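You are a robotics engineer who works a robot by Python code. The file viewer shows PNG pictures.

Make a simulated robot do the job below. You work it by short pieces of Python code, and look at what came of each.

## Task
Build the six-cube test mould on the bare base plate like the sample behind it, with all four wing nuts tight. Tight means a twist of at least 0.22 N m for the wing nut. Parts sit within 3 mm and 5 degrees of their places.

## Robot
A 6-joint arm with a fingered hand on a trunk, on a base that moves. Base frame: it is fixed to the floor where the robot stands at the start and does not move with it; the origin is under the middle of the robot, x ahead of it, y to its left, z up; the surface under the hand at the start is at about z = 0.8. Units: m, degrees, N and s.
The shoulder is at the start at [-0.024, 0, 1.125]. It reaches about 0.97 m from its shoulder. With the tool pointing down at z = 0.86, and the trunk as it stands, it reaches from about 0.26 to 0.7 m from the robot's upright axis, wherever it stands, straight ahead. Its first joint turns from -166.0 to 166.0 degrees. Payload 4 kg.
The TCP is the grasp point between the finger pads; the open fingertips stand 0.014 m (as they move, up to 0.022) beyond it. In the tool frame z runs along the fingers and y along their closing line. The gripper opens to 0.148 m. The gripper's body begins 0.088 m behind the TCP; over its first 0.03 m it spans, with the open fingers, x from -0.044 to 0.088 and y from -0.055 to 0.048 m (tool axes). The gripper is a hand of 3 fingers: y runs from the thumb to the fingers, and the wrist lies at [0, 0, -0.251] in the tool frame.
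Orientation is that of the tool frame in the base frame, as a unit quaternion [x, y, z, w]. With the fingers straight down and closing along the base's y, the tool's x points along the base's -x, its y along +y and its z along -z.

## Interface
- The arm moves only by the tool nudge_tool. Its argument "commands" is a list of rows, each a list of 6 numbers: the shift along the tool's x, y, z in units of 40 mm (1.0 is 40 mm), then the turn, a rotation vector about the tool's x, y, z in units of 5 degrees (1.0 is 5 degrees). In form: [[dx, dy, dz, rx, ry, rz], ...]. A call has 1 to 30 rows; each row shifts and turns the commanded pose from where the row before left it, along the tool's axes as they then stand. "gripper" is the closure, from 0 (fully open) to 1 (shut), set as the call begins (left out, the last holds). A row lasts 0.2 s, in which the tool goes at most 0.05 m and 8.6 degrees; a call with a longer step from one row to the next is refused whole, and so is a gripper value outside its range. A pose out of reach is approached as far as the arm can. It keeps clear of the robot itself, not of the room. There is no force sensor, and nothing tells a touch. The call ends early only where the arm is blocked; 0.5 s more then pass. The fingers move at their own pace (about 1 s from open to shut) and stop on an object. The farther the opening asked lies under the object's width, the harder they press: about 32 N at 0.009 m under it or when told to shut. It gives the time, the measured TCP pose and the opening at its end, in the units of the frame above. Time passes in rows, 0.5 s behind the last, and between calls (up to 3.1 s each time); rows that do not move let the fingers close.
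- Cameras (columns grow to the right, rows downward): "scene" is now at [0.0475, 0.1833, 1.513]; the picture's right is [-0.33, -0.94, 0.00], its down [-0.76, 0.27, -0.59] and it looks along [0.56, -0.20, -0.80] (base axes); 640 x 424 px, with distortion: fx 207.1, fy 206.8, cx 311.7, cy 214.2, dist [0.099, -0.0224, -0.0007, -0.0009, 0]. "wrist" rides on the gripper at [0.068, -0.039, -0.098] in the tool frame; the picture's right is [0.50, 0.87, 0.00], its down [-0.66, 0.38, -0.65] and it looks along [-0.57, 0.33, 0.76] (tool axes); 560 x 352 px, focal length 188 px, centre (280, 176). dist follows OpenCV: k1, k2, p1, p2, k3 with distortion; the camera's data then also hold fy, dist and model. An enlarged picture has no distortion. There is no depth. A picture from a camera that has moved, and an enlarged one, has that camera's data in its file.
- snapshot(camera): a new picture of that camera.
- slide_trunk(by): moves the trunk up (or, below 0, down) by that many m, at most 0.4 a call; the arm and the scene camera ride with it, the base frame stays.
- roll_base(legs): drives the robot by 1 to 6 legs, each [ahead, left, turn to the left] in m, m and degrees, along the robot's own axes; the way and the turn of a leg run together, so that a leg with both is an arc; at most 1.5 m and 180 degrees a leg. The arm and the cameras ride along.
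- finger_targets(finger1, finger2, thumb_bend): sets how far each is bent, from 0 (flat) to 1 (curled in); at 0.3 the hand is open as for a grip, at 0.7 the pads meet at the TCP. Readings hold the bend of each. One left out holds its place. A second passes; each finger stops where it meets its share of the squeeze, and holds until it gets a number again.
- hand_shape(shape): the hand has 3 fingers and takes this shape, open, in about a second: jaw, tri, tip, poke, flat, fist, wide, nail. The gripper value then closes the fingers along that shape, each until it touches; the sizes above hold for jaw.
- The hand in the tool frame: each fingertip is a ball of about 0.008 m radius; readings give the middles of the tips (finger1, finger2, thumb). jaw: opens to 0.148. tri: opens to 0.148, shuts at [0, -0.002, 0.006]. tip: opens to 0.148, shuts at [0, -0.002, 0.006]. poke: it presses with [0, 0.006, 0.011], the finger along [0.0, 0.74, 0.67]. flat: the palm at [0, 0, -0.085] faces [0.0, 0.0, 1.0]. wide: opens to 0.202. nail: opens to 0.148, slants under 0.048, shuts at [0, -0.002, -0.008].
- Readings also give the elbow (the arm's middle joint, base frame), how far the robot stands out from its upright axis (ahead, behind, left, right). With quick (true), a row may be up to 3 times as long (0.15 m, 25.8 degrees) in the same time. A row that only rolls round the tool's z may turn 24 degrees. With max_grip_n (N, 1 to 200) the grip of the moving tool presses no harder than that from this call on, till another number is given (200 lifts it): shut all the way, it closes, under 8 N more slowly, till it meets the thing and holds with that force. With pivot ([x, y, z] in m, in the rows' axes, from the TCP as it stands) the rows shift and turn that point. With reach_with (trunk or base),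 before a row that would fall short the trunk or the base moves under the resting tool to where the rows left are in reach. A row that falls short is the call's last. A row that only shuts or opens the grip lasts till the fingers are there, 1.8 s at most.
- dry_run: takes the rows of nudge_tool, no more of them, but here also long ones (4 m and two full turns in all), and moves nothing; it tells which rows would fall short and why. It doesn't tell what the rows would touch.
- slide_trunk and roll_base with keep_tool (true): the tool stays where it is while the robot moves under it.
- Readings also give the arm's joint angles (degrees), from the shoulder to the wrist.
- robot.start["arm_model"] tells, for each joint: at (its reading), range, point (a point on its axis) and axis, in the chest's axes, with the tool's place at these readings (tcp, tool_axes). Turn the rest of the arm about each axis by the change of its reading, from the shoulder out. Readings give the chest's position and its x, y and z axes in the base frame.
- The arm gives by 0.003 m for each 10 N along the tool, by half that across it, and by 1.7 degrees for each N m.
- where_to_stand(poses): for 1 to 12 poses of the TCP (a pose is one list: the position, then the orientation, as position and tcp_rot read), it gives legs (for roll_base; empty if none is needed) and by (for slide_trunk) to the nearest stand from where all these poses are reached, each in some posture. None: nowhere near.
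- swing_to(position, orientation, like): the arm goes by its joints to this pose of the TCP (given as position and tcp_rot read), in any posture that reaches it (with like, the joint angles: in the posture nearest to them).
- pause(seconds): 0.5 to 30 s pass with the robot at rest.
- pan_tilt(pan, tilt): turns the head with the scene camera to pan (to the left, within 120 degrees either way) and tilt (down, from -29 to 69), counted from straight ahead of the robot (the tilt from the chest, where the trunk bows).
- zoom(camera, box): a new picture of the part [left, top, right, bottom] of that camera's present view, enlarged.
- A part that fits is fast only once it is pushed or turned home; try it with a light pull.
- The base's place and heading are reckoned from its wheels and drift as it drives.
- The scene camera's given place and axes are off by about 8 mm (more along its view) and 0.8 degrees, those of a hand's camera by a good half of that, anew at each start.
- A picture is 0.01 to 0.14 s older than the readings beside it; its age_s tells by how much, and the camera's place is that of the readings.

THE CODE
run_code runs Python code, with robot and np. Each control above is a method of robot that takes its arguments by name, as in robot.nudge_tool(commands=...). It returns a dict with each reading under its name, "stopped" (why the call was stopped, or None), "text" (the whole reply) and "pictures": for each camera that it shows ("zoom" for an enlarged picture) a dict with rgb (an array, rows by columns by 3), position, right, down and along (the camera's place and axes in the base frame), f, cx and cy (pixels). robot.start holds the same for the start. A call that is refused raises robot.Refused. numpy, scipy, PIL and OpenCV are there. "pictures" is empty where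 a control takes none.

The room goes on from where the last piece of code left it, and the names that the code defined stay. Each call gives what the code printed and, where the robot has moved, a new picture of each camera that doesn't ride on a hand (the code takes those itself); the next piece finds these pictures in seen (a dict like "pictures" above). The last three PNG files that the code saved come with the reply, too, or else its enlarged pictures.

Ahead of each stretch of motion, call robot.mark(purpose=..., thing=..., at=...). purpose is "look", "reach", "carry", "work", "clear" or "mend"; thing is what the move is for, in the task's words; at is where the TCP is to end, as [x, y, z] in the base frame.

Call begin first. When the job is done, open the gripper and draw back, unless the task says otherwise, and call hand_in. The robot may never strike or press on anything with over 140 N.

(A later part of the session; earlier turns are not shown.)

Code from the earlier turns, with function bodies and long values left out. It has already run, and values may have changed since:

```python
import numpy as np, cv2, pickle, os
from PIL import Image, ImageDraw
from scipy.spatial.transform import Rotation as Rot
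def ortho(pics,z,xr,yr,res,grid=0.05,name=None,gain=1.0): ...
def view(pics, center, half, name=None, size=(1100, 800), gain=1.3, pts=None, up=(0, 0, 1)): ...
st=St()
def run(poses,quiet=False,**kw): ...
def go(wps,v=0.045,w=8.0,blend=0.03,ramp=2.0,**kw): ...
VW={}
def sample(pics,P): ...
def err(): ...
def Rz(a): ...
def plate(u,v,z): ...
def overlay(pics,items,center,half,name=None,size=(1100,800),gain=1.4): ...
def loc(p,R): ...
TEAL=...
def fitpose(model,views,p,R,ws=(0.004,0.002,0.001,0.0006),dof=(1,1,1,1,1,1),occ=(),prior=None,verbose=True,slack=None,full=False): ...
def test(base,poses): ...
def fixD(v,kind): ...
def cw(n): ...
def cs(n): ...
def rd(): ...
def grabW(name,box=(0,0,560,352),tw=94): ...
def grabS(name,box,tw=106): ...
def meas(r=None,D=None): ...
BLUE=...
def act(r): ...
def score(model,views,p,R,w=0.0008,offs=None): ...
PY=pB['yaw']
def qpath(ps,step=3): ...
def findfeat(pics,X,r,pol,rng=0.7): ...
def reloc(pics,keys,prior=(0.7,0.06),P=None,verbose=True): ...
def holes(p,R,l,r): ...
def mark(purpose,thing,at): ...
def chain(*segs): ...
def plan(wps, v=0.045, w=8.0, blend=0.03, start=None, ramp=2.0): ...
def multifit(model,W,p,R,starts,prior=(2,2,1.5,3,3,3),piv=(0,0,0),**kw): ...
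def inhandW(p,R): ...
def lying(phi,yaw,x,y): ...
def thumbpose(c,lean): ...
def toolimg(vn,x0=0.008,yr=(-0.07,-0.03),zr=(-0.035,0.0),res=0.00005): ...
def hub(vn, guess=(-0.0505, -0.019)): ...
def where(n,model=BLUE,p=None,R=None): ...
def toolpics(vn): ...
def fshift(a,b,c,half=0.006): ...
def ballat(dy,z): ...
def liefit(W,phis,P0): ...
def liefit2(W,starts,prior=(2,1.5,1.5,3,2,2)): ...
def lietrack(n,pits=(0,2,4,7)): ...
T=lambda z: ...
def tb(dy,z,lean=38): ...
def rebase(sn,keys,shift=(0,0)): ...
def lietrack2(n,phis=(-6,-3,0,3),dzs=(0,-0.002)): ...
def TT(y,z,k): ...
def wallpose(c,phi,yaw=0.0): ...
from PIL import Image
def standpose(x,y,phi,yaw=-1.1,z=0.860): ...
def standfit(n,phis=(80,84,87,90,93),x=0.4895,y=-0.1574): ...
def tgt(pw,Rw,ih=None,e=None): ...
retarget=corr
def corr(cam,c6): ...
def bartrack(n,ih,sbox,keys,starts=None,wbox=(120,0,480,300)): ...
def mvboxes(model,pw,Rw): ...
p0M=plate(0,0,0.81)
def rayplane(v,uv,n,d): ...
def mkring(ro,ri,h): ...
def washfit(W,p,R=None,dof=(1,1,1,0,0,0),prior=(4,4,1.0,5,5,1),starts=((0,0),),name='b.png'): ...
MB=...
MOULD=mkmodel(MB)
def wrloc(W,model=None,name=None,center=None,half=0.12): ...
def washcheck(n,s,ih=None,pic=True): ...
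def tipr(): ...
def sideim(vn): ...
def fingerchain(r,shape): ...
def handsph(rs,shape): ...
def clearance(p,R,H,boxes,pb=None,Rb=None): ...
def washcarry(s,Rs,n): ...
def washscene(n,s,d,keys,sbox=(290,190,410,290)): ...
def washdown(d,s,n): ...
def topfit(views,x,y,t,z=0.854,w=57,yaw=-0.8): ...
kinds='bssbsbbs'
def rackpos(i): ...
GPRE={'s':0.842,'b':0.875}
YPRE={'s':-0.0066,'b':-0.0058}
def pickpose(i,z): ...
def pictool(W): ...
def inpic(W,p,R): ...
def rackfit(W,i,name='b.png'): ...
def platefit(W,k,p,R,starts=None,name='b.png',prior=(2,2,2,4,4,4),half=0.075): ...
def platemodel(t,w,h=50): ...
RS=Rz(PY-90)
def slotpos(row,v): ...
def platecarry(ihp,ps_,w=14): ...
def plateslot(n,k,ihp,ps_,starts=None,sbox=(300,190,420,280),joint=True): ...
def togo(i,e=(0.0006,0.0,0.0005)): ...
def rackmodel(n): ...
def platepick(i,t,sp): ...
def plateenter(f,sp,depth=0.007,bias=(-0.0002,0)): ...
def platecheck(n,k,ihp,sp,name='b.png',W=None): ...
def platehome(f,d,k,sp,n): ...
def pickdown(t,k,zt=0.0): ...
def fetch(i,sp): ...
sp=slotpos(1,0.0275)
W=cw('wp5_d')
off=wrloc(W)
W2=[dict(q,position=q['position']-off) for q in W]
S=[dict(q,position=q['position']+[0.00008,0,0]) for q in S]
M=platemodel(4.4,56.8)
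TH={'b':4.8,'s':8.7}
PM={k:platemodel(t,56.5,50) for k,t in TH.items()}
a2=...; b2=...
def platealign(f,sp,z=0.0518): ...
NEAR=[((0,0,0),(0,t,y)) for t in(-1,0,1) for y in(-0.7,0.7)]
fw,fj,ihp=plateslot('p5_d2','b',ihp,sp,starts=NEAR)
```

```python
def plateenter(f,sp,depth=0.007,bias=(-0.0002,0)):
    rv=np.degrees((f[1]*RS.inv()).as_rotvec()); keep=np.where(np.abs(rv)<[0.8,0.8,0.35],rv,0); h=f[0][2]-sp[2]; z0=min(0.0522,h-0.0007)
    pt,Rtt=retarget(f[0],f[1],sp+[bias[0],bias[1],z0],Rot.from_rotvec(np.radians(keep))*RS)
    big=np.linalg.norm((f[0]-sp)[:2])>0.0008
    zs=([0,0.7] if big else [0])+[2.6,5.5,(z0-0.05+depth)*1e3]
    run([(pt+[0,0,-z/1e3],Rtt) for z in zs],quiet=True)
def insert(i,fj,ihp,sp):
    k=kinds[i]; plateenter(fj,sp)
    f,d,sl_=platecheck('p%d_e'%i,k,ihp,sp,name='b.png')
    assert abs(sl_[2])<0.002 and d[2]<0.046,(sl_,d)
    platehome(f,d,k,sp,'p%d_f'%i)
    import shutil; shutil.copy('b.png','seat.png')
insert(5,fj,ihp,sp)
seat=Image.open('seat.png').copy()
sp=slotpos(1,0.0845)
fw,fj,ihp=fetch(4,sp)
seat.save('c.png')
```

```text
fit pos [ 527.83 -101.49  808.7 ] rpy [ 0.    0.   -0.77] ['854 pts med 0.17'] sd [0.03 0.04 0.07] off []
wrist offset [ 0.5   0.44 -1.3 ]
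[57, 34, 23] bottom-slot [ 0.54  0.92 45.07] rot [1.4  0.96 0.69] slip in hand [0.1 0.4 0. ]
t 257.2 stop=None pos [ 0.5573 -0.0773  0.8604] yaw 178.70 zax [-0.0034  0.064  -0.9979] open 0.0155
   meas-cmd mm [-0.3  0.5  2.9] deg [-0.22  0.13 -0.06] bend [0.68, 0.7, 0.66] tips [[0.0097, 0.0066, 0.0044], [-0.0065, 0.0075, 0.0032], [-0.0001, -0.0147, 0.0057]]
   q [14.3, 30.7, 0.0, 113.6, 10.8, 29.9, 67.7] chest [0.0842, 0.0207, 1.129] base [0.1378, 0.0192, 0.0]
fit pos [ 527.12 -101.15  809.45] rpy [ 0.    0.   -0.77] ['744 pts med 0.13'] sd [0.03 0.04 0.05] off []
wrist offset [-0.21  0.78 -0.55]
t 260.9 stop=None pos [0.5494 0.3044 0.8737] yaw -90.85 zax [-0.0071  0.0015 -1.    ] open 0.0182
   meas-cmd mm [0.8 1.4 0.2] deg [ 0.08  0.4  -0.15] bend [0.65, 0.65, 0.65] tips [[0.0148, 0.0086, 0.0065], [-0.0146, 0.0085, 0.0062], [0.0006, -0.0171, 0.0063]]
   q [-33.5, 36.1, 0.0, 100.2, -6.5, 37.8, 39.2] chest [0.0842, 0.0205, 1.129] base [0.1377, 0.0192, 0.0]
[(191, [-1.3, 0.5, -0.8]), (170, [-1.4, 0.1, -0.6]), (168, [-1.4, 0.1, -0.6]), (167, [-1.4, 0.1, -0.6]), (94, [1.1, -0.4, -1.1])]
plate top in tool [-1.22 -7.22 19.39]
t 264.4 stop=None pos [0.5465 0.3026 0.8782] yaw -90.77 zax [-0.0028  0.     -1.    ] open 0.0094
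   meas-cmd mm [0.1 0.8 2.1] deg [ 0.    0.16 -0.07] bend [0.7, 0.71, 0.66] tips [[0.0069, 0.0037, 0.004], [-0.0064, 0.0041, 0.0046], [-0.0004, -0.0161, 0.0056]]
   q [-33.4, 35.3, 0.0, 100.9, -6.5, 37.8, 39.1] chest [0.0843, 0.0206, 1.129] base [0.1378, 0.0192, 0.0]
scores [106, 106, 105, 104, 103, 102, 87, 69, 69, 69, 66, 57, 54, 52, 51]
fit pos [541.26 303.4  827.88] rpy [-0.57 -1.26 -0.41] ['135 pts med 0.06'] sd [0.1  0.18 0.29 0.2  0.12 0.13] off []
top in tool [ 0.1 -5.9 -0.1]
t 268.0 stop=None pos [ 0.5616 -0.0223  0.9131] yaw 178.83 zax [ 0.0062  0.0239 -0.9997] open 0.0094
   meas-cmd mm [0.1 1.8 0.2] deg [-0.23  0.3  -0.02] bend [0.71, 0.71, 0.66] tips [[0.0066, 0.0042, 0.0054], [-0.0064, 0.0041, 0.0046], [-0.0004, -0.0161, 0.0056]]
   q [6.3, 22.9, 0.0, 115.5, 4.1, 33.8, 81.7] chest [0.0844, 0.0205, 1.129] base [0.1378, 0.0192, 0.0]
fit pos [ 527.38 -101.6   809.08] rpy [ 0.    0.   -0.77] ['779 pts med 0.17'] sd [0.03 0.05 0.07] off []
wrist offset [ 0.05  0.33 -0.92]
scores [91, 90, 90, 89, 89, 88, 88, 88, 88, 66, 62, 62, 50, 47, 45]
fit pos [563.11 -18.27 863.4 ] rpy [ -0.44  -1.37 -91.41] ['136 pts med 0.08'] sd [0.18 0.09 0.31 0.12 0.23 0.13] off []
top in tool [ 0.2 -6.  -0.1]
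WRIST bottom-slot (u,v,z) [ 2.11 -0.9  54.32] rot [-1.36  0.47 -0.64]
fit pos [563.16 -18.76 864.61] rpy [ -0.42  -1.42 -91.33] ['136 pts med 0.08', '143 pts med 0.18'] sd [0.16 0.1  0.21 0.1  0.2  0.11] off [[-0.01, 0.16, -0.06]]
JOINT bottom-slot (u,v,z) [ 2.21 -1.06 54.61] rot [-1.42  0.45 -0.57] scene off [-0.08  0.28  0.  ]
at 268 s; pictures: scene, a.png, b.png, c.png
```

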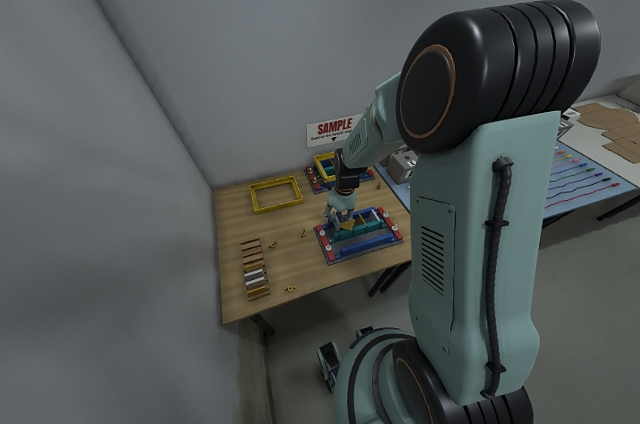

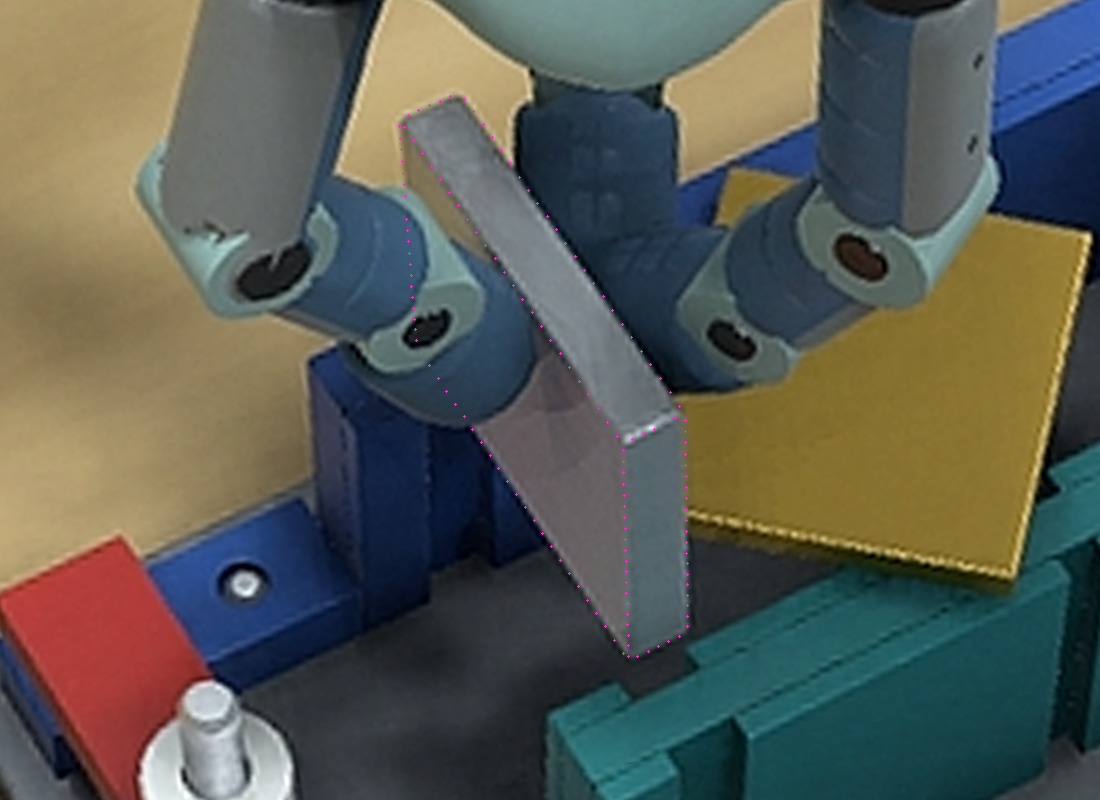

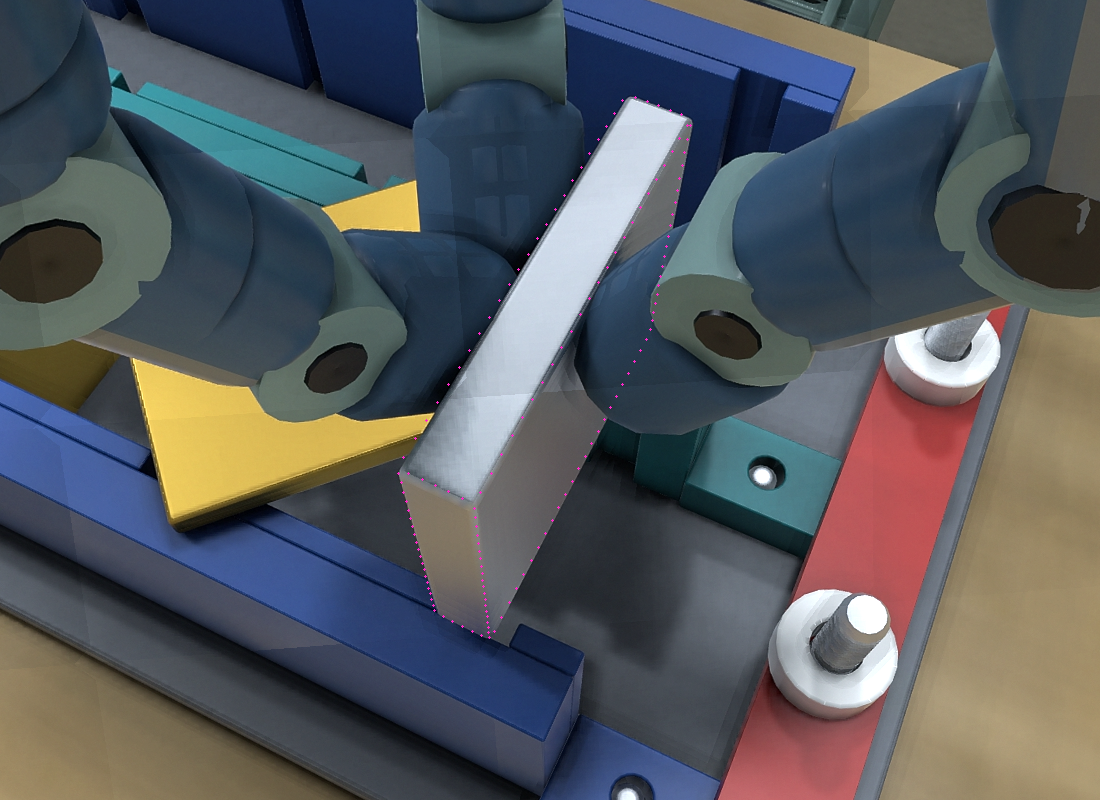

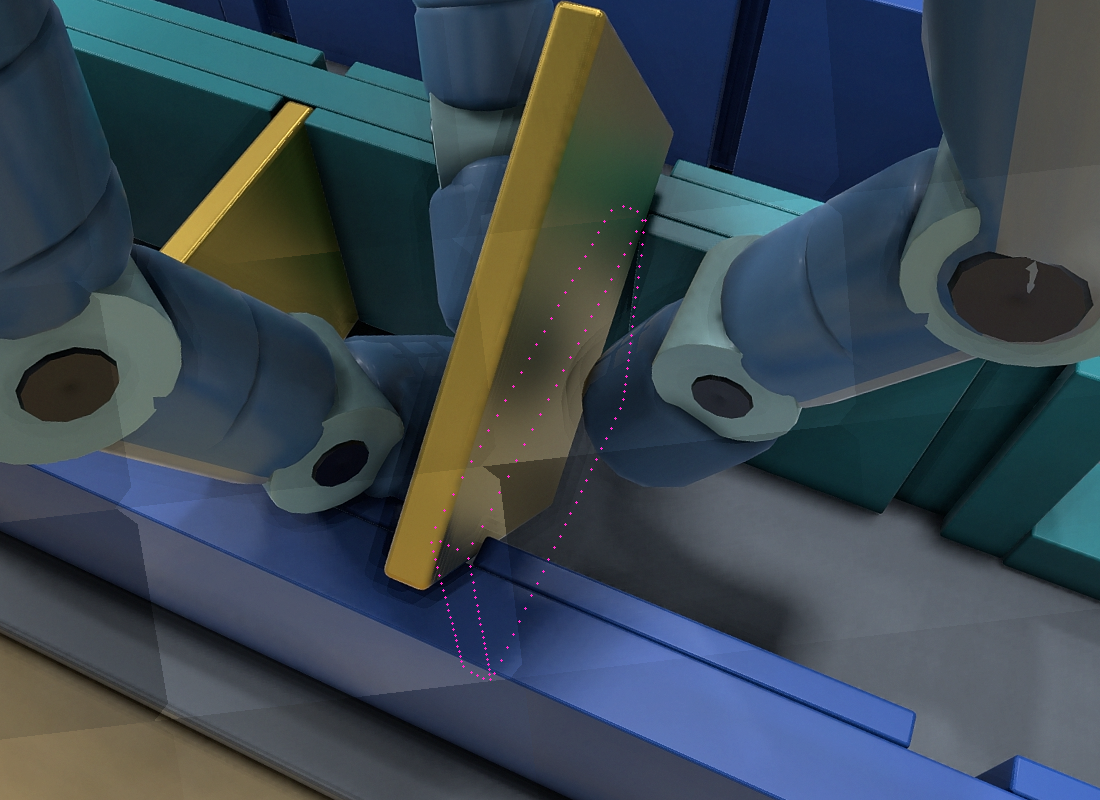

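```python
We=cw('wp5_e'); view(We,slotpos(1,0.0275)+[0,0,0.07],0.06,'c.png')
W=cw('wp4_d'); off=wrloc(W); W2=[dict(q,position=q['position']-off) for q in W]; S=cs('sp4_d')
a=ortho(S,0.865,(0.50,0.62),(-0.13,0.0),0.00016,grid=0.01,name='a.png',gain=1.4)
a=ortho(W2,0.865,(0.50,0.62),(-0.13,0.0),0.00016,grid=0.01,name='b.png',gain=1.2)
```

```text
fit pos [ 527.38 -101.6   809.08] rpy [ 0.    0.   -0.77] ['779 pts med 0.17'] sd [0.03 0.05 0.07] off []
wrist offset [ 0.05  0.33 -0.92]
at 268 s; pictures: c.png, a.png, b.png
```

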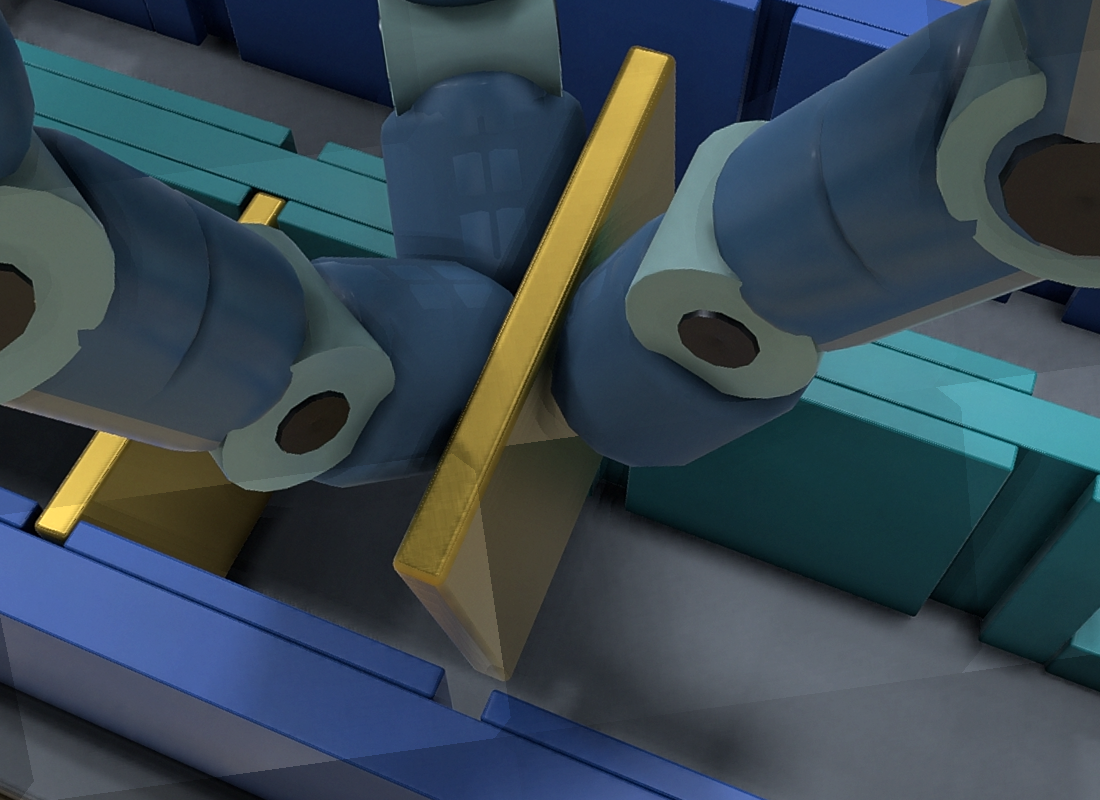

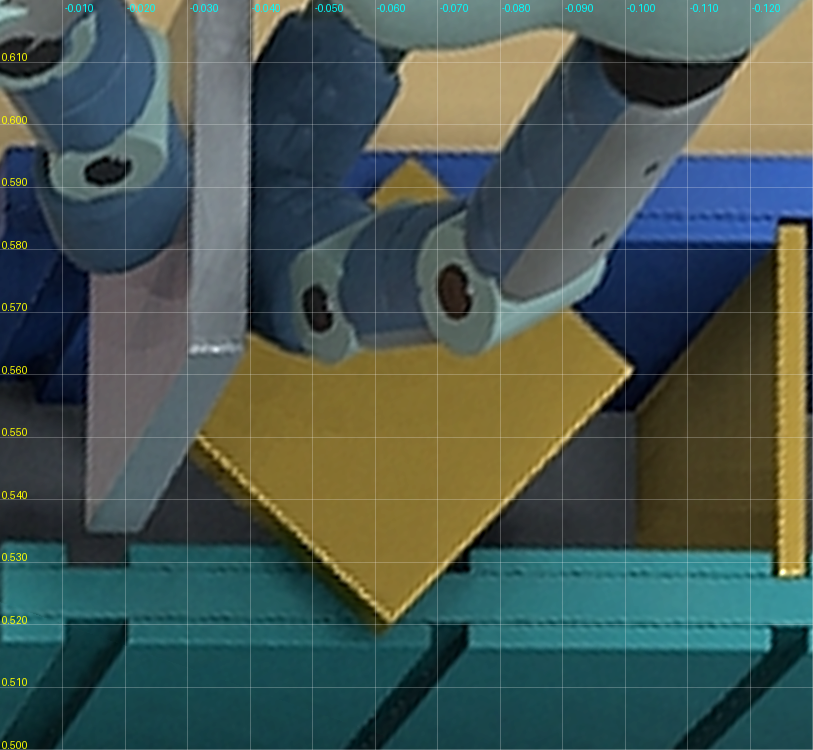

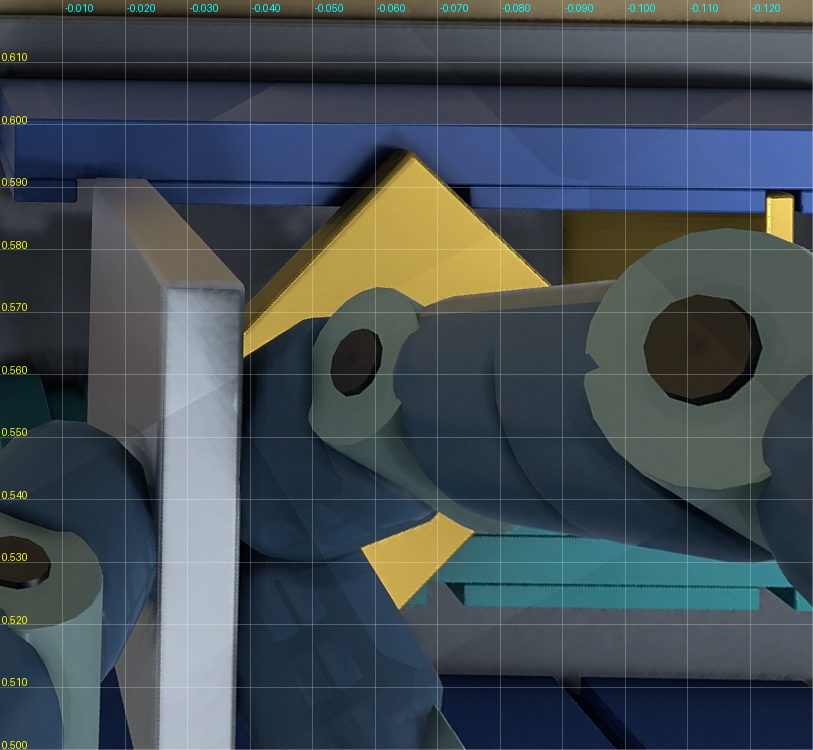

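```python
offe=wrloc(We); We2=[dict(q,position=q['position']-offe) for q in We]; sp5=slotpos(1,0.0275)
pt_,Rt_=pictool(We2)
top=pt_+Rt_.apply([0,-0.0039,-0.0007])
a,b=multifit(PM['b'],We2,top-[0,0,0.05],RS,[((0,0,z),(r,0,0)) for z in(0,1.5) for r in(-12,-10,-8,-6,6,8,10,12)],piv=(0,0,0.044),prior=(2,2,2,4,4,4))
L=loc(a,b)
for nm,y in(('near',-1),('far',1)):
    for x in(-1,1): print(nm,x,np.round(Rz(-PY).apply(L(2.4*x,28.25*y,0)-p0M)*1e3,2))
overlay(We2,[(PM['b'],a,b)],a+[0,0,0.025],0.06,'c.png')
# seated plates, seen from close by
for vn,v,nm in(('wp6_f',-0.0275,'a.png'),('wp7_f',-0.0845,'b.png')):
    Wx=cw(vn); o=wrloc(Wx); Wx=[dict(q,position=q['position']-o) for q in Wx]
    us=np.arange(-0.004,0.070,0.00006); vs=v+np.arange(0.011,-0.011,-0.00006); V_,U_=np.meshgrid(vs,us,indexing='ij')
    P_=p0M+Rz(PY).apply(np.stack([U_,V_,np.full_like(U_,0.05)],-1).reshape(-1,3)).reshape(U_.shape+(3,))
    I=Image.fromarray(np.clip(sample(Wx,P_)*1.2,0,255).astype(np.uint8)); dd=ImageDraw.Draw(I,'RGBA')
    for u in np.arange(0,0.07,0.002): c=(u+0.004)/0.00006; dd.line([(c,0),(c,12)],fill=(255,255,255,255)); dd.text((c+1,12),'%d'%round(u*1e3),fill=(255,255,0))
    for w in np.arange(-0.01,0.0101,0.002): c=(0.011-w)/0.00006; dd.line([(0,c),(12,c)],fill=(255,255,255,255)); dd.text((14,c-5),'%d'%round(w*1e3),fill=(255,255,0))
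    I.save(nm)
```

```text
fit pos [ 527.83 -101.49  808.7 ] rpy [ 0.    0.   -0.77] ['854 pts med 0.17'] sd [0.03 0.04 0.07] off []
wrist offset [ 0.5   0.44 -1.3 ]
scores [65, 63, 59, 57, 57, 57, 56, 56, 48, 46, 45, 44, 44, 44, 42, 23]
fit pos [553.89 -73.66 856.11] rpy [-10.11   0.78 -91.17] ['102 pts med 0.04'] sd [0.23 0.1  0.37 0.13 0.32 0.15] off []
near -1 [-1.62 31.15 51.1 ]
near 1 [-1.65 26.35 51.04]
far -1 [54.01 30.9  41.19]
far 1 [53.97 26.1  41.12]
fit pos [ 528.06 -100.23  810.05] rpy [ 0.    0.   -0.77] ['751 pts med 0.12'] sd [0.03 0.03 0.05] off []
wrist offset [0.73 1.69 0.05]
fit pos [ 527.81 -102.28  809.09] rpy [ 0.    0.   -0.77] ['579 pts med 0.09'] sd [0.04 0.03 0.06] off []
wrist offset [ 0.48 -0.35 -0.91]
at 268 s; pictures: c.png, a.png, b.png
```

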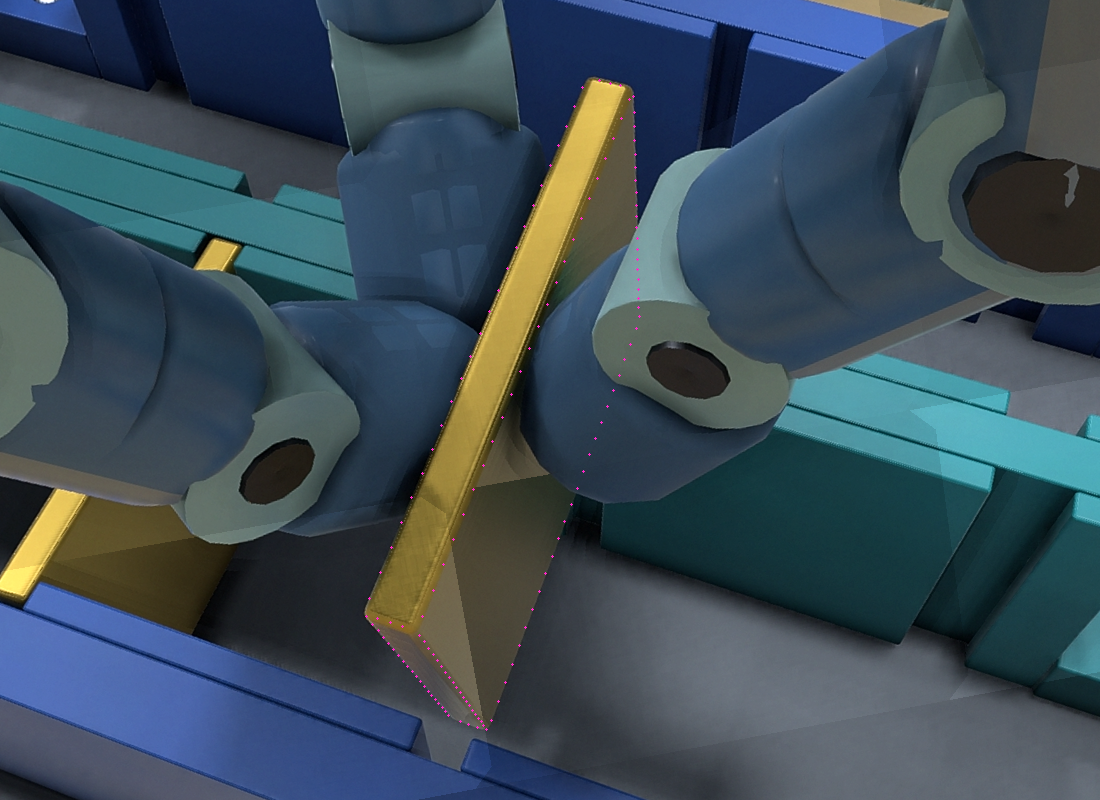

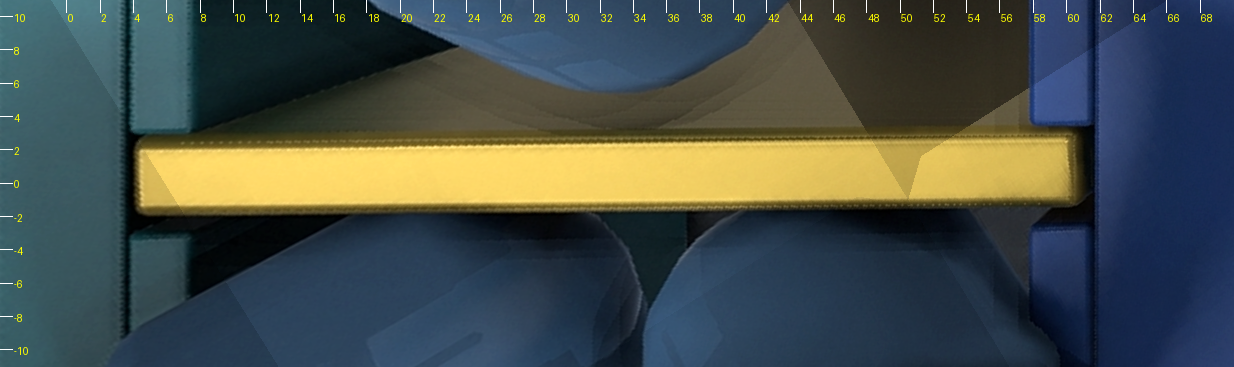

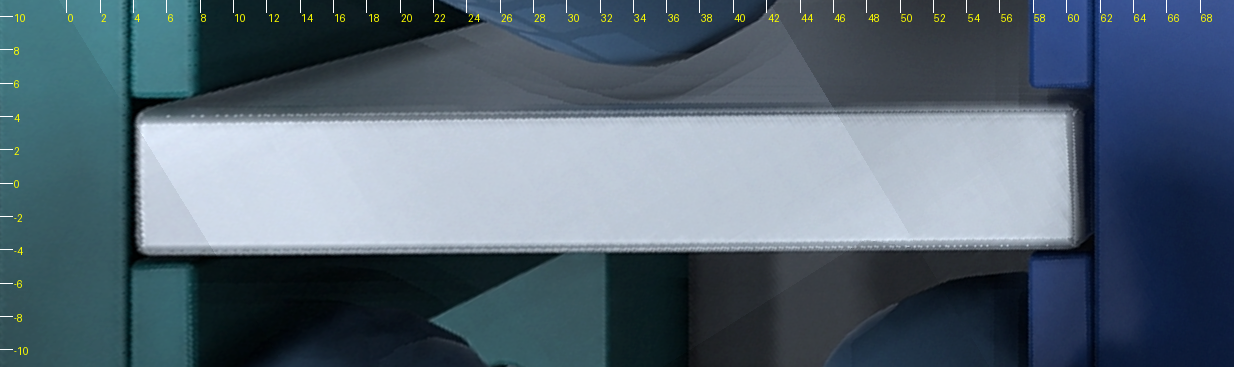

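```python
def handtrue(vn):
    W=cw(vn); pw,Rw=fitpose(MOULD,[W],p0M,Rz(PY),ws=(0.003,0.002,0.001,0.0006,0.0004),dof=(1,1,1,0,0,0),prior=(3,3,2,1,1,1),verbose=False)
    pw2,Rw2=fitpose(MOULD,[W],pw,Rw,ws=(0.001,0.0006,0.0004),prior=(3,3,2,0.5,0.5,0.5),verbose=False)
    p,R=pictool(W); out=[]
    for a,b in((pw,Rw),(pw2,Rw2)):
        Q=Rz(PY)*b.inv(); out.append((p0M+Q.apply(p-a),Q*R))
    return out
for vn in('wp7_d','wp7_e','wp6_d','wp6_e','wp5_d','wp5_d2','wp5_e','wp4_d'):
    cp,cR=VW[vn]['cmd']; s_=''
    for p,R in handtrue(vn):
        s_+=' | bottom-cmd %s rot %s'%(np.round((p+R.apply([0,0,0.05])-cp-cR.apply([0,0,0.05]))*1e3,2),np.round(np.degrees((R*cR.inv()).as_rotvec()),2))
    print(vn,s_,VW[vn]['r']['joint angles'])
```

```text
wp7_d  | bottom-cmd [-0.83  0.21  1.19] rot [-0.02  0.43 -0.01] | bottom-cmd [-0.83  0.24  1.25] rot [0.02 0.29 0.03] [27.4, 29.0, 0.0, 105.2, 9.3, 40.9, 56.5]
wp7_e  | bottom-cmd [-0.42 -0.91  1.93] rot [-0.12  0.23 -0.46] | bottom-cmd [-0.38 -0.83  1.73] rot [ 0.    0.11 -0.38] [27.3, 29.6, 0.0, 106.3, 10.0, 38.2, 55.8]
wp6_d  | bottom-cmd [-0.63 -0.18  2.47] rot [ 0.13  0.34 -0.27] | bottom-cmd [-0.67 -0.26  2.33] rot [ 0.31  0.24 -0.25] [20.4, 25.9, 0.0, 110.2, 7.3, 37.8, 65.0]
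wp6_e  | bottom-cmd [ 0.2  -0.21  1.53] rot [ 0.05  0.44 -0.38] | bottom-cmd [ 0.19 -0.18  1.37] rot [ 0.28  0.26 -0.3 ] [20.1, 27.3, 0.0, 110.4, 7.4, 36.1, 64.5]
wp5_d  | bottom-cmd [ 1.46 -0.85  0.87] rot [-0.2   0.3  -0.23] | bottom-cmd [ 1.44 -0.93  1.06] rot [-0.11  0.2  -0.24] [13.8, 24.7, 0.0, 112.6, 6.7, 36.4, 72.2]
wp5_d2  | bottom-cmd [ 1.58 -0.6   0.64] rot [-0.11  0.3  -0.18] | bottom-cmd [ 1.58 -0.77  0.86] rot [ 0.2   0.2  -0.22] [14.6, 24.9, 0.0, 112.8, 9.4, 36.6, 69.3]
wp5_e  | bottom-cmd [ 2.27 -0.12  2.71] rot [-0.02  0.32 -0.3 ] | bottom-cmd [ 2.22 -0.15  2.86] rot [ 0.2   0.2  -0.23] [14.5, 25.7, 0.0, 112.9, 9.6, 35.7, 69.1]
wp4_d  | bottom-cmd [1.49 0.4  1.16] rot [-0.23  0.17 -0.19] | bottom-cmd [1.49 0.42 1.69] rot [ 0.01  0.09 -0.18] [6.3, 22.9, 0.0, 115.5, 4.1, 33.8, 81.7]
at 268 s; pictures: none, as the robot has not moved
```

```python
TH={'b':4.6,'s':8.6}; PW=56.6; PM={k:platemodel(t,PW,50) for k,t in TH.items()}; SLOTW={'b':6.0,'s':10.0}
TEALn=dict(TEAL,hue=None); BLUEn=dict(BLUE,hue=None)
WP={'T':(plate(-0.0005,0,0.81),Rz(PY+0.05)),'B':(plate(0.0665,0.0005,0.81),Rz(PY)),'A':(plate(-0.067,0.0004,0.81),Rz(PY+179.78))}
def wrloc6(W):
    """hand-camera pictures moved so that the mould stands where it is known to be"""
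    pw,Rw=fitpose(MOULD,[W],p0M,Rz(PY),ws=(0.003,0.002,0.001,0.0006),dof=(1,1,1,0,0,0),prior=(3,3,2,1,1,1),verbose=False)
    pw,Rw=fitpose(MOULD,[W],pw,Rw,ws=(0.001,0.0006,0.0004),prior=(3,3,2,0.3,0.3,0.3),verbose=False)
    Q=Rz(PY)*Rw.inv(); return [dict(q,position=p0M+Q.apply(q['position']-pw),right=Q.apply(q['right']),down=Q.apply(q['down']),along=Q.apply(q['along'])) for q in W]
def slotgeom(W2,row,v,occ=()):
    out=[]
    for nm,M,ug in(('T',TEALn,0.004*row),('B' if row>0 else 'A',BLUEn,-0.005)):
        p,R=WP[nm]; vv=-v if nm=='A' else v
        k=(np.abs(M['X'][:,1]-vv)<0.06)&(M['X'][:,2]>0.03); Mk=dict(M,X=M['X'][k],T=M['T'][k])
        oc=[([b for b in MB if not(b[0][0]<Rz(-PY).apply(p-p0M)[0]+0.012 and b[1][0]>Rz(-PY).apply(p-p0M)[0]-0.012)],p0M,Rz(PY))]+list(occ)
        a,b=fitpose(Mk,[W2],p,R,ws=(0.001,0.0006,0.0004),dof=(1,1,0,0,0,0),prior=(0.5,0.5,1,1,1,1),occ=oc,verbose=False)
        out.append(Rz(-PY).apply(a+b.apply([ug,vv,0.05])-p0M))
    out.sort(key=lambda x:x[0]); return out
def margins(k,a,b,G):
    L=loc(a,b); E=sorted([Rz(-PY).apply(L(0,s*PW/2,0)-p0M) for s in(-1,1)],key=lambda x:x[0])
    dn,df=(E[0]-G[0])*1e3,(E[1]-G[1])*1e3; c=(SLOTW[k]-TH[k])/2
    m=min(dn[0],-df[0],c-abs(dn[1]),c-abs(df[1]))
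    print('near corner: u gap %.2f v %.2f z %.2f | far corner: u gap %.2f v %.2f z %.2f | least margin %.2f'%(dn[0],dn[1],dn[2],-df[0],df[1],df[2],m))
    return m,dn,df
def slotmeas(n,k,ihp,row,v,starts=None,sbox=(300,190,420,280),pics=True,G=None):
    W2=wrloc6(grabW('w'+n,(60,0,520,330))); pt_,Rt_=pictool(W2); M=PM[k]; occ=[(MB,p0M,Rz(PY))]
    p0,R0=pt_+Rt_.apply(ihp[0]),Rt_*ihp[1]
    a,b=multifit(M,W2,p0,R0,starts or [((0,0,0),(r,t,y)) for r in(0,) for t in(-2,0,2) for y in(-1.5,0,1.5)],prior=(2,2,2,4,4,4),piv=(0,0,0.044),occ=occ,verbose=False) if False else multifit(M,W2,p0,R0,starts or [((0,0,0),(0,t,y)) for t in(-2,0,2) for y in(-1.5,0,1.5)],prior=(2,2,2,4,4,4),piv=(0,0,0.044),occ=occ)
    G=slotgeom(W2,row,v,occ=[(M['boxes'],a,b)]); print('grooves',np.round(G[0][:2]*1e3,2),np.round(G[1][:2]*1e3,2)); print('wrist',end=' '); margins(k,a,b,G)
    S=grabS('s'+n,list(sbox)); pm_,_=fitpose(MOULD,[S],p0M,Rz(PY),ws=(0.0015,0.001,0.0006),dof=(1,1,0,0,0,0),verbose=False); S=[dict(q,position=q['position']-(pm_-p0M)) for q in S]
    a2,b2,o2=fitpose(M,[W2,S],a,b,slack=[0.15,0],ws=(0.0015,0.001,0.0006,0.0004),full=True,prior=(2,2,2,2,2,2),occ=occ,verbose=False)
    print('joint',end=' '); m,dn,df=margins(k,a2,b2,G); print('rot',np.round(np.degrees((b2*RS.inv()).as_rotvec()),2),'turn in hand',np.round(np.degrees((b2*R0.inv()).as_rotvec()),2),'scores',score(M,[W2],a2,b2),score(M,[S],a2,b2))
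    if pics: overlay(S,[(M,a2,b2)],a2+[0,0,0.02],0.07,'a.png',size=(900,650)); overlay(W2,[(M,a2,b2)],a2+[0,0,0.025],0.065,'b.png')
    c=p0M+Rz(PY).apply((G[0]+G[1])/2); yaw=np.degrees(np.arctan2(*(G[1]-G[0])[1::-1]))
    return dict(f=(a2,b2),ih=inpic(W2,a2,b2),c=c,R=Rz(yaw)*RS,m=m,dn=dn,df=df,turn=np.degrees((b2*R0.inv()).as_rotvec()))
sp=slotpos(-1,0.0845); mark('carry','silver end plate',sp+[0,0,0.05])
pt,Rtt=retarget(fj[0],fj[1],sp+[0,0,0.0535],RS)
go([(st.cp+[-0.004,0,0.005],st.cR,0.006),(pt+[0,0,0.006],Rtt),(pt,Rtt,0.004)],v=0.025,blend=0.004)
m_=slotmeas('p4_e','s',ihp,-1,0.0845)
```

```text
t 269.6 stop=None pos [ 0.4933 -0.0225  0.9128] yaw 179.30 zax [ 0.0142  0.0499 -0.9987] open 0.0094
   meas-cmd mm [0.  0.8 1.1] deg [-0.16  0.27 -0.12] bend [0.71, 0.71, 0.66] tips [[0.0066, 0.0042, 0.0054], [-0.0064, 0.0041, 0.0046], [-0.0004, -0.0161, 0.0056]]
   q [8.6, 16.4, 0.0, 128.8, 9.3, 27.2, 73.9] chest [0.0843, 0.0205, 1.129] base [0.1378, 0.0192, 0.0]
scores [81, 78, 78, 77, 76, 76, 76, 76, 75]
fit pos [494.53 -17.11 863.47] rpy [ -0.3   0.4 -91. ] ['137 pts med 0.07'] sd [0.18 0.09 0.33 0.13 0.21 0.14] off []
grooves [-61.87  84.84] [-4.5  84.49]
wrist near corner: u gap -0.37 v -0.36 z 3.62 | far corner: u gap 1.14 v -0.23 z 3.32 | least margin -0.37
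joint near corner: u gap -0.22 v -0.37 z 3.94 | far corner: u gap 0.99 v -0.11 z 3.61 | least margin -0.22
rot [ 0.31  0.33 -0.1 ] turn in hand [-0.07  0.26 -0.1 ] scores 83 97
at 270 s; pictures: scene, a.png, b.png
```

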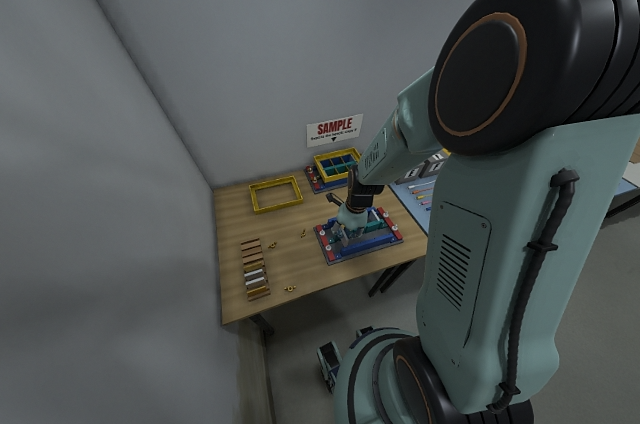

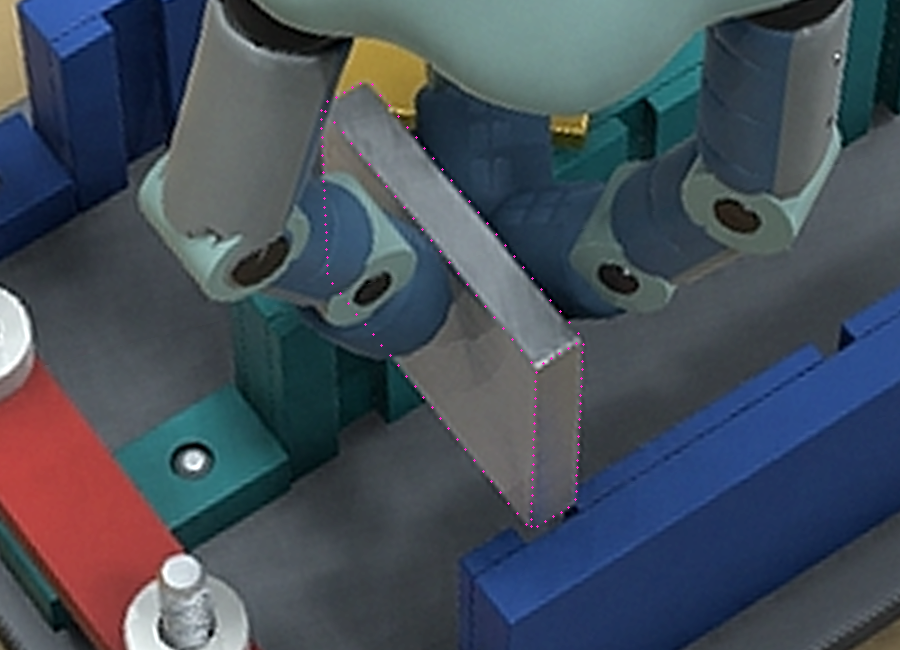

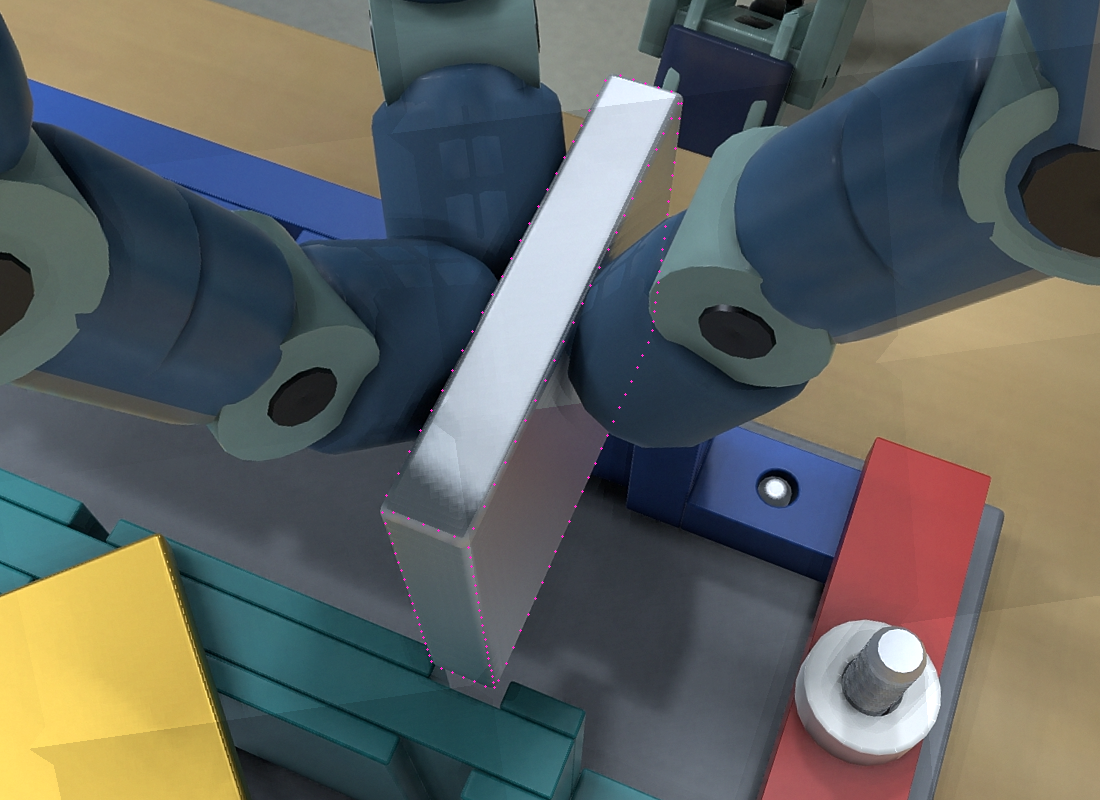

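```python
TILT=5.0
def cornerpose(m_,gap,z,tilt,dv=0.0):
    """plate pose with its far bottom corner 'gap' mm short of the far groove's back and z mm over the wall top"""
    Rs_=m_['R']; ex=Rs_.apply([0,1,0]); ey=-Rs_.apply([1,0,0]); R=Rot.from_rotvec(np.radians(tilt)*ey)*Rs_
    corner=m_['Gf']+ex*(-gap/1e3)+ey*dv/1e3+[0,0,z/1e3]
    return corner-R.apply([0,PW/2e3,0]),R
def addG(m_):
    a,b=m_['f']; m_['Gf']=a+b.apply([0,PW/2e3,0])-Rz(PY).apply(m_['df']/1e3); return m_
def keeptilt(m_,R):
    rv=np.degrees((m_['f'][1]*m_['R'].inv()).as_rotvec()); k=np.array([rv[0] if abs(rv[0])<0.8 else 0,0,rv[2] if abs(rv[2])<0.3 else 0])
    return k
def sendto(m_,poses):
    out=[]
    for p,R in poses:
        k=keeptilt(m_,R); Rk=Rot.from_rotvec(np.radians(k))*R; c=p+R.apply([0,PW/2e3,0])
        out.append(retarget(m_['f'][0],m_['f'][1],c-Rk.apply([0,PW/2e3,0]),Rk))
    return out
addG(m_); print(m_['R'].apply([0,1,0]),m_['Gf'])
run(sendto(m_,[cornerpose(m_,1.6,2.6,2.7),cornerpose(m_,1.9,1.3,TILT)]))
m_=addG(slotmeas('p4_f','s',m_['ih'],-1,0.0845,starts=NEAR))
```

```text
[ 0.99980717 -0.01963709  0.        ] [ 0.52396432 -0.01738807  0.86      ]
t 270.5 stop=None pos [ 0.4981 -0.021   0.9141] yaw 179.17 zax [-0.0697  0.0563 -0.996 ] open 0.0094
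   meas-cmd mm [1.6 2.2 2.5] deg [ 0.13  0.41 -0.02] bend [0.71, 0.71, 0.66] tips [[0.0066, 0.0042, 0.0054], [-0.0064, 0.0041, 0.0046], [-0.0004, -0.0161, 0.0056]]
   q [8.0, 18.6, 0.0, 124.3, 6.6, 33.9, 77.2] chest [0.0842, 0.0205, 1.129] base [0.1378, 0.0192, 0.0]
scores [83, 82, 82, 80, 80, 79]
fit pos [494.61 -16.45 863.98] rpy [ -4.38   0.74 -91.39] ['136 pts med 0.09'] sd [0.2  0.1  0.32 0.14 0.21 0.15] off []
grooves [-61.77  84.88] [-4.43 84.54]
wrist near corner: u gap -0.31 v 0.42 z 6.14 | far corner: u gap 1.22 v 0.21 z 1.82 | least margin -0.31
joint near corner: u gap 0.01 v 0.18 z 6.72 | far corner: u gap 0.90 v 0.48 z 2.40 | least margin 0.01
rot [ 0.42  4.38 -0.06] turn in hand [-0.05 -0.56  0.05] scores 71 109
at 270 s; pictures: scene, a.png, b.png
```

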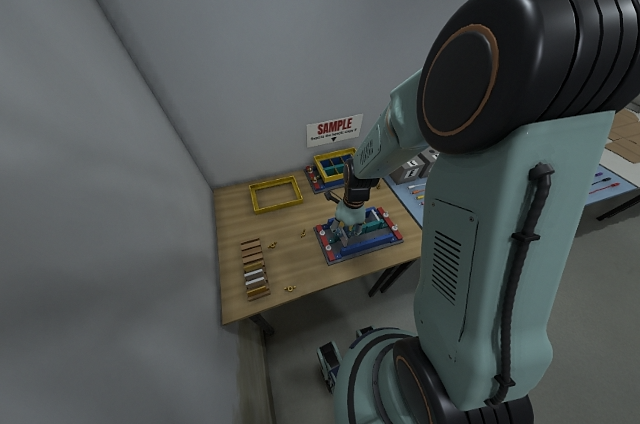

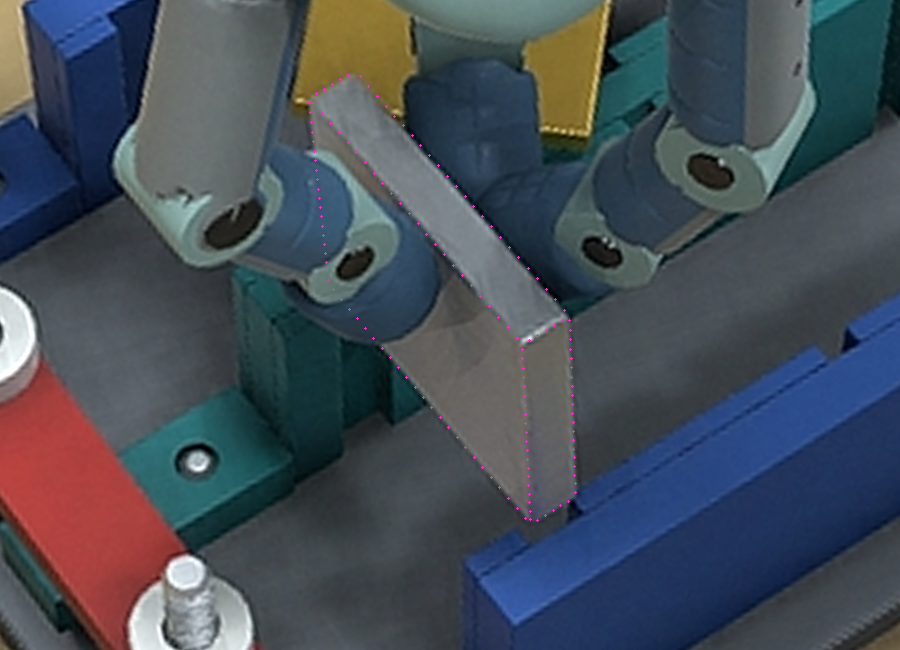

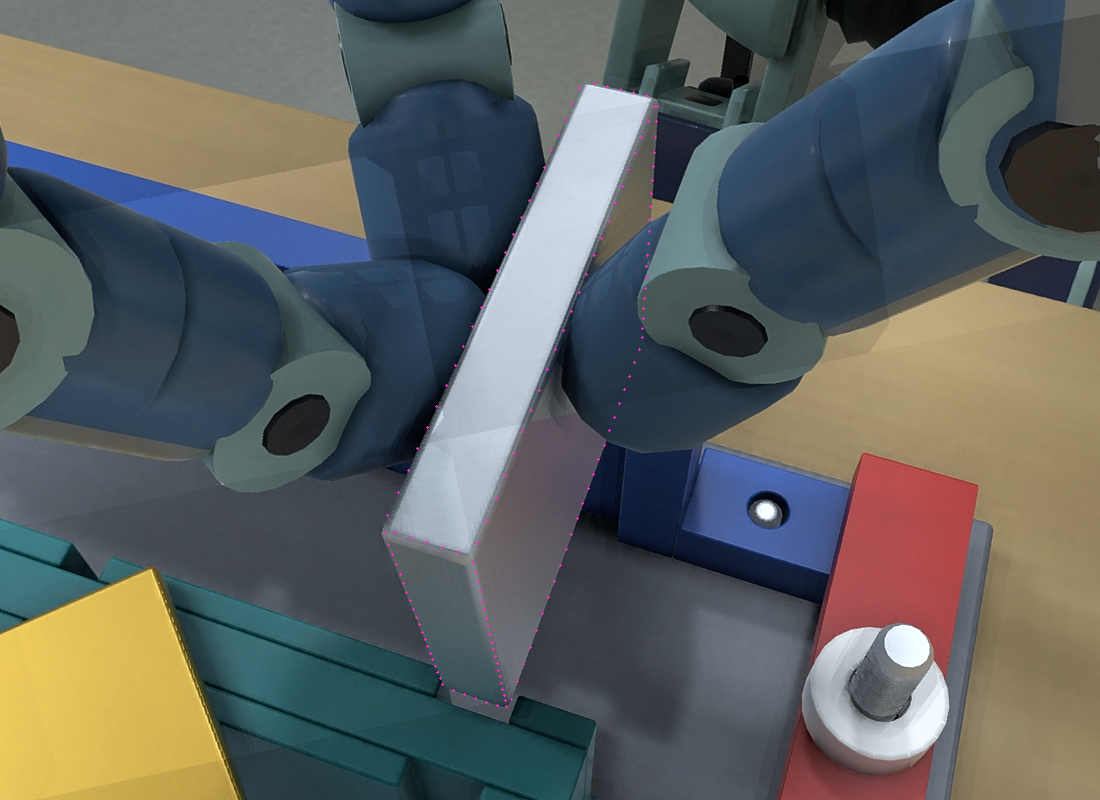

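```python
def cornerenter(m_):
    t=np.degrees((m_['f'][1]*m_['R'].inv()).as_rotvec())[1]; z=m_['df'][2]
    seq=[(1.5,max(0.7,z-1.2),t),(1.5,-1.0,t),(1.3,-0.55*PW*np.sin(np.radians(t)),t),(-0.5,-0.55*PW*np.sin(np.radians(t)),t),(-0.7,-2.7,t/2),(-0.6,-3.3,0),(-0.3,-6.5,0)]
    run(sendto(m_,[cornerpose(m_,*s) for s in seq]))
ROT=[((0,0,0),(r,0,0)) for r in(-9,-6,-3,0,3,6,9)]
cornerenter(m_)
m2=addG(slotmeas('p4_g','s',m_['ih'],-1,0.0845,starts=ROT))
```

```text
t 272.3 stop=None pos [ 0.4937 -0.0239  0.9027] yaw 179.30 zax [ 0.0102  0.0559 -0.9984] open 0.0094
   meas-cmd mm [-0.1 -0.2  2. ] deg [ 0.1   0.21 -0.13] bend [0.71, 0.71, 0.66] tips [[0.0066, 0.0042, 0.0054], [-0.0053, 0.0042, 0.0052], [-0.0004, -0.0161, 0.0056]]
   q [8.6, 18.2, 0.0, 128.5, 10.0, 26.1, 73.2] chest [0.0842, 0.0205, 1.129] base [0.1378, 0.0192, 0.0]
scores [80, 79, 77, 65, 55, 53, 51]
fit pos [494.93 -17.21 852.18] rpy [ -0.53   1.07 -91.19] ['127 pts med 0.08'] sd [0.3  0.11 0.37 0.14 0.28 0.16] off []
grooves [-61.93  84.66] [-4.47 84.58]
wrist near corner: u gap 0.09 v -0.18 z -7.56 | far corner: u gap 0.77 v -0.51 z -8.08 | least margin 0.09
joint near corner: u gap 0.63 v -0.36 z -6.95 | far corner: u gap 0.23 v -0.33 z -7.32 | least margin 0.23
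rot [ 0.76  0.37 -0.05] turn in hand [0.39 0.33 0.  ] scores 74 99
at 272 s; pictures: scene, a.png, b.png
```

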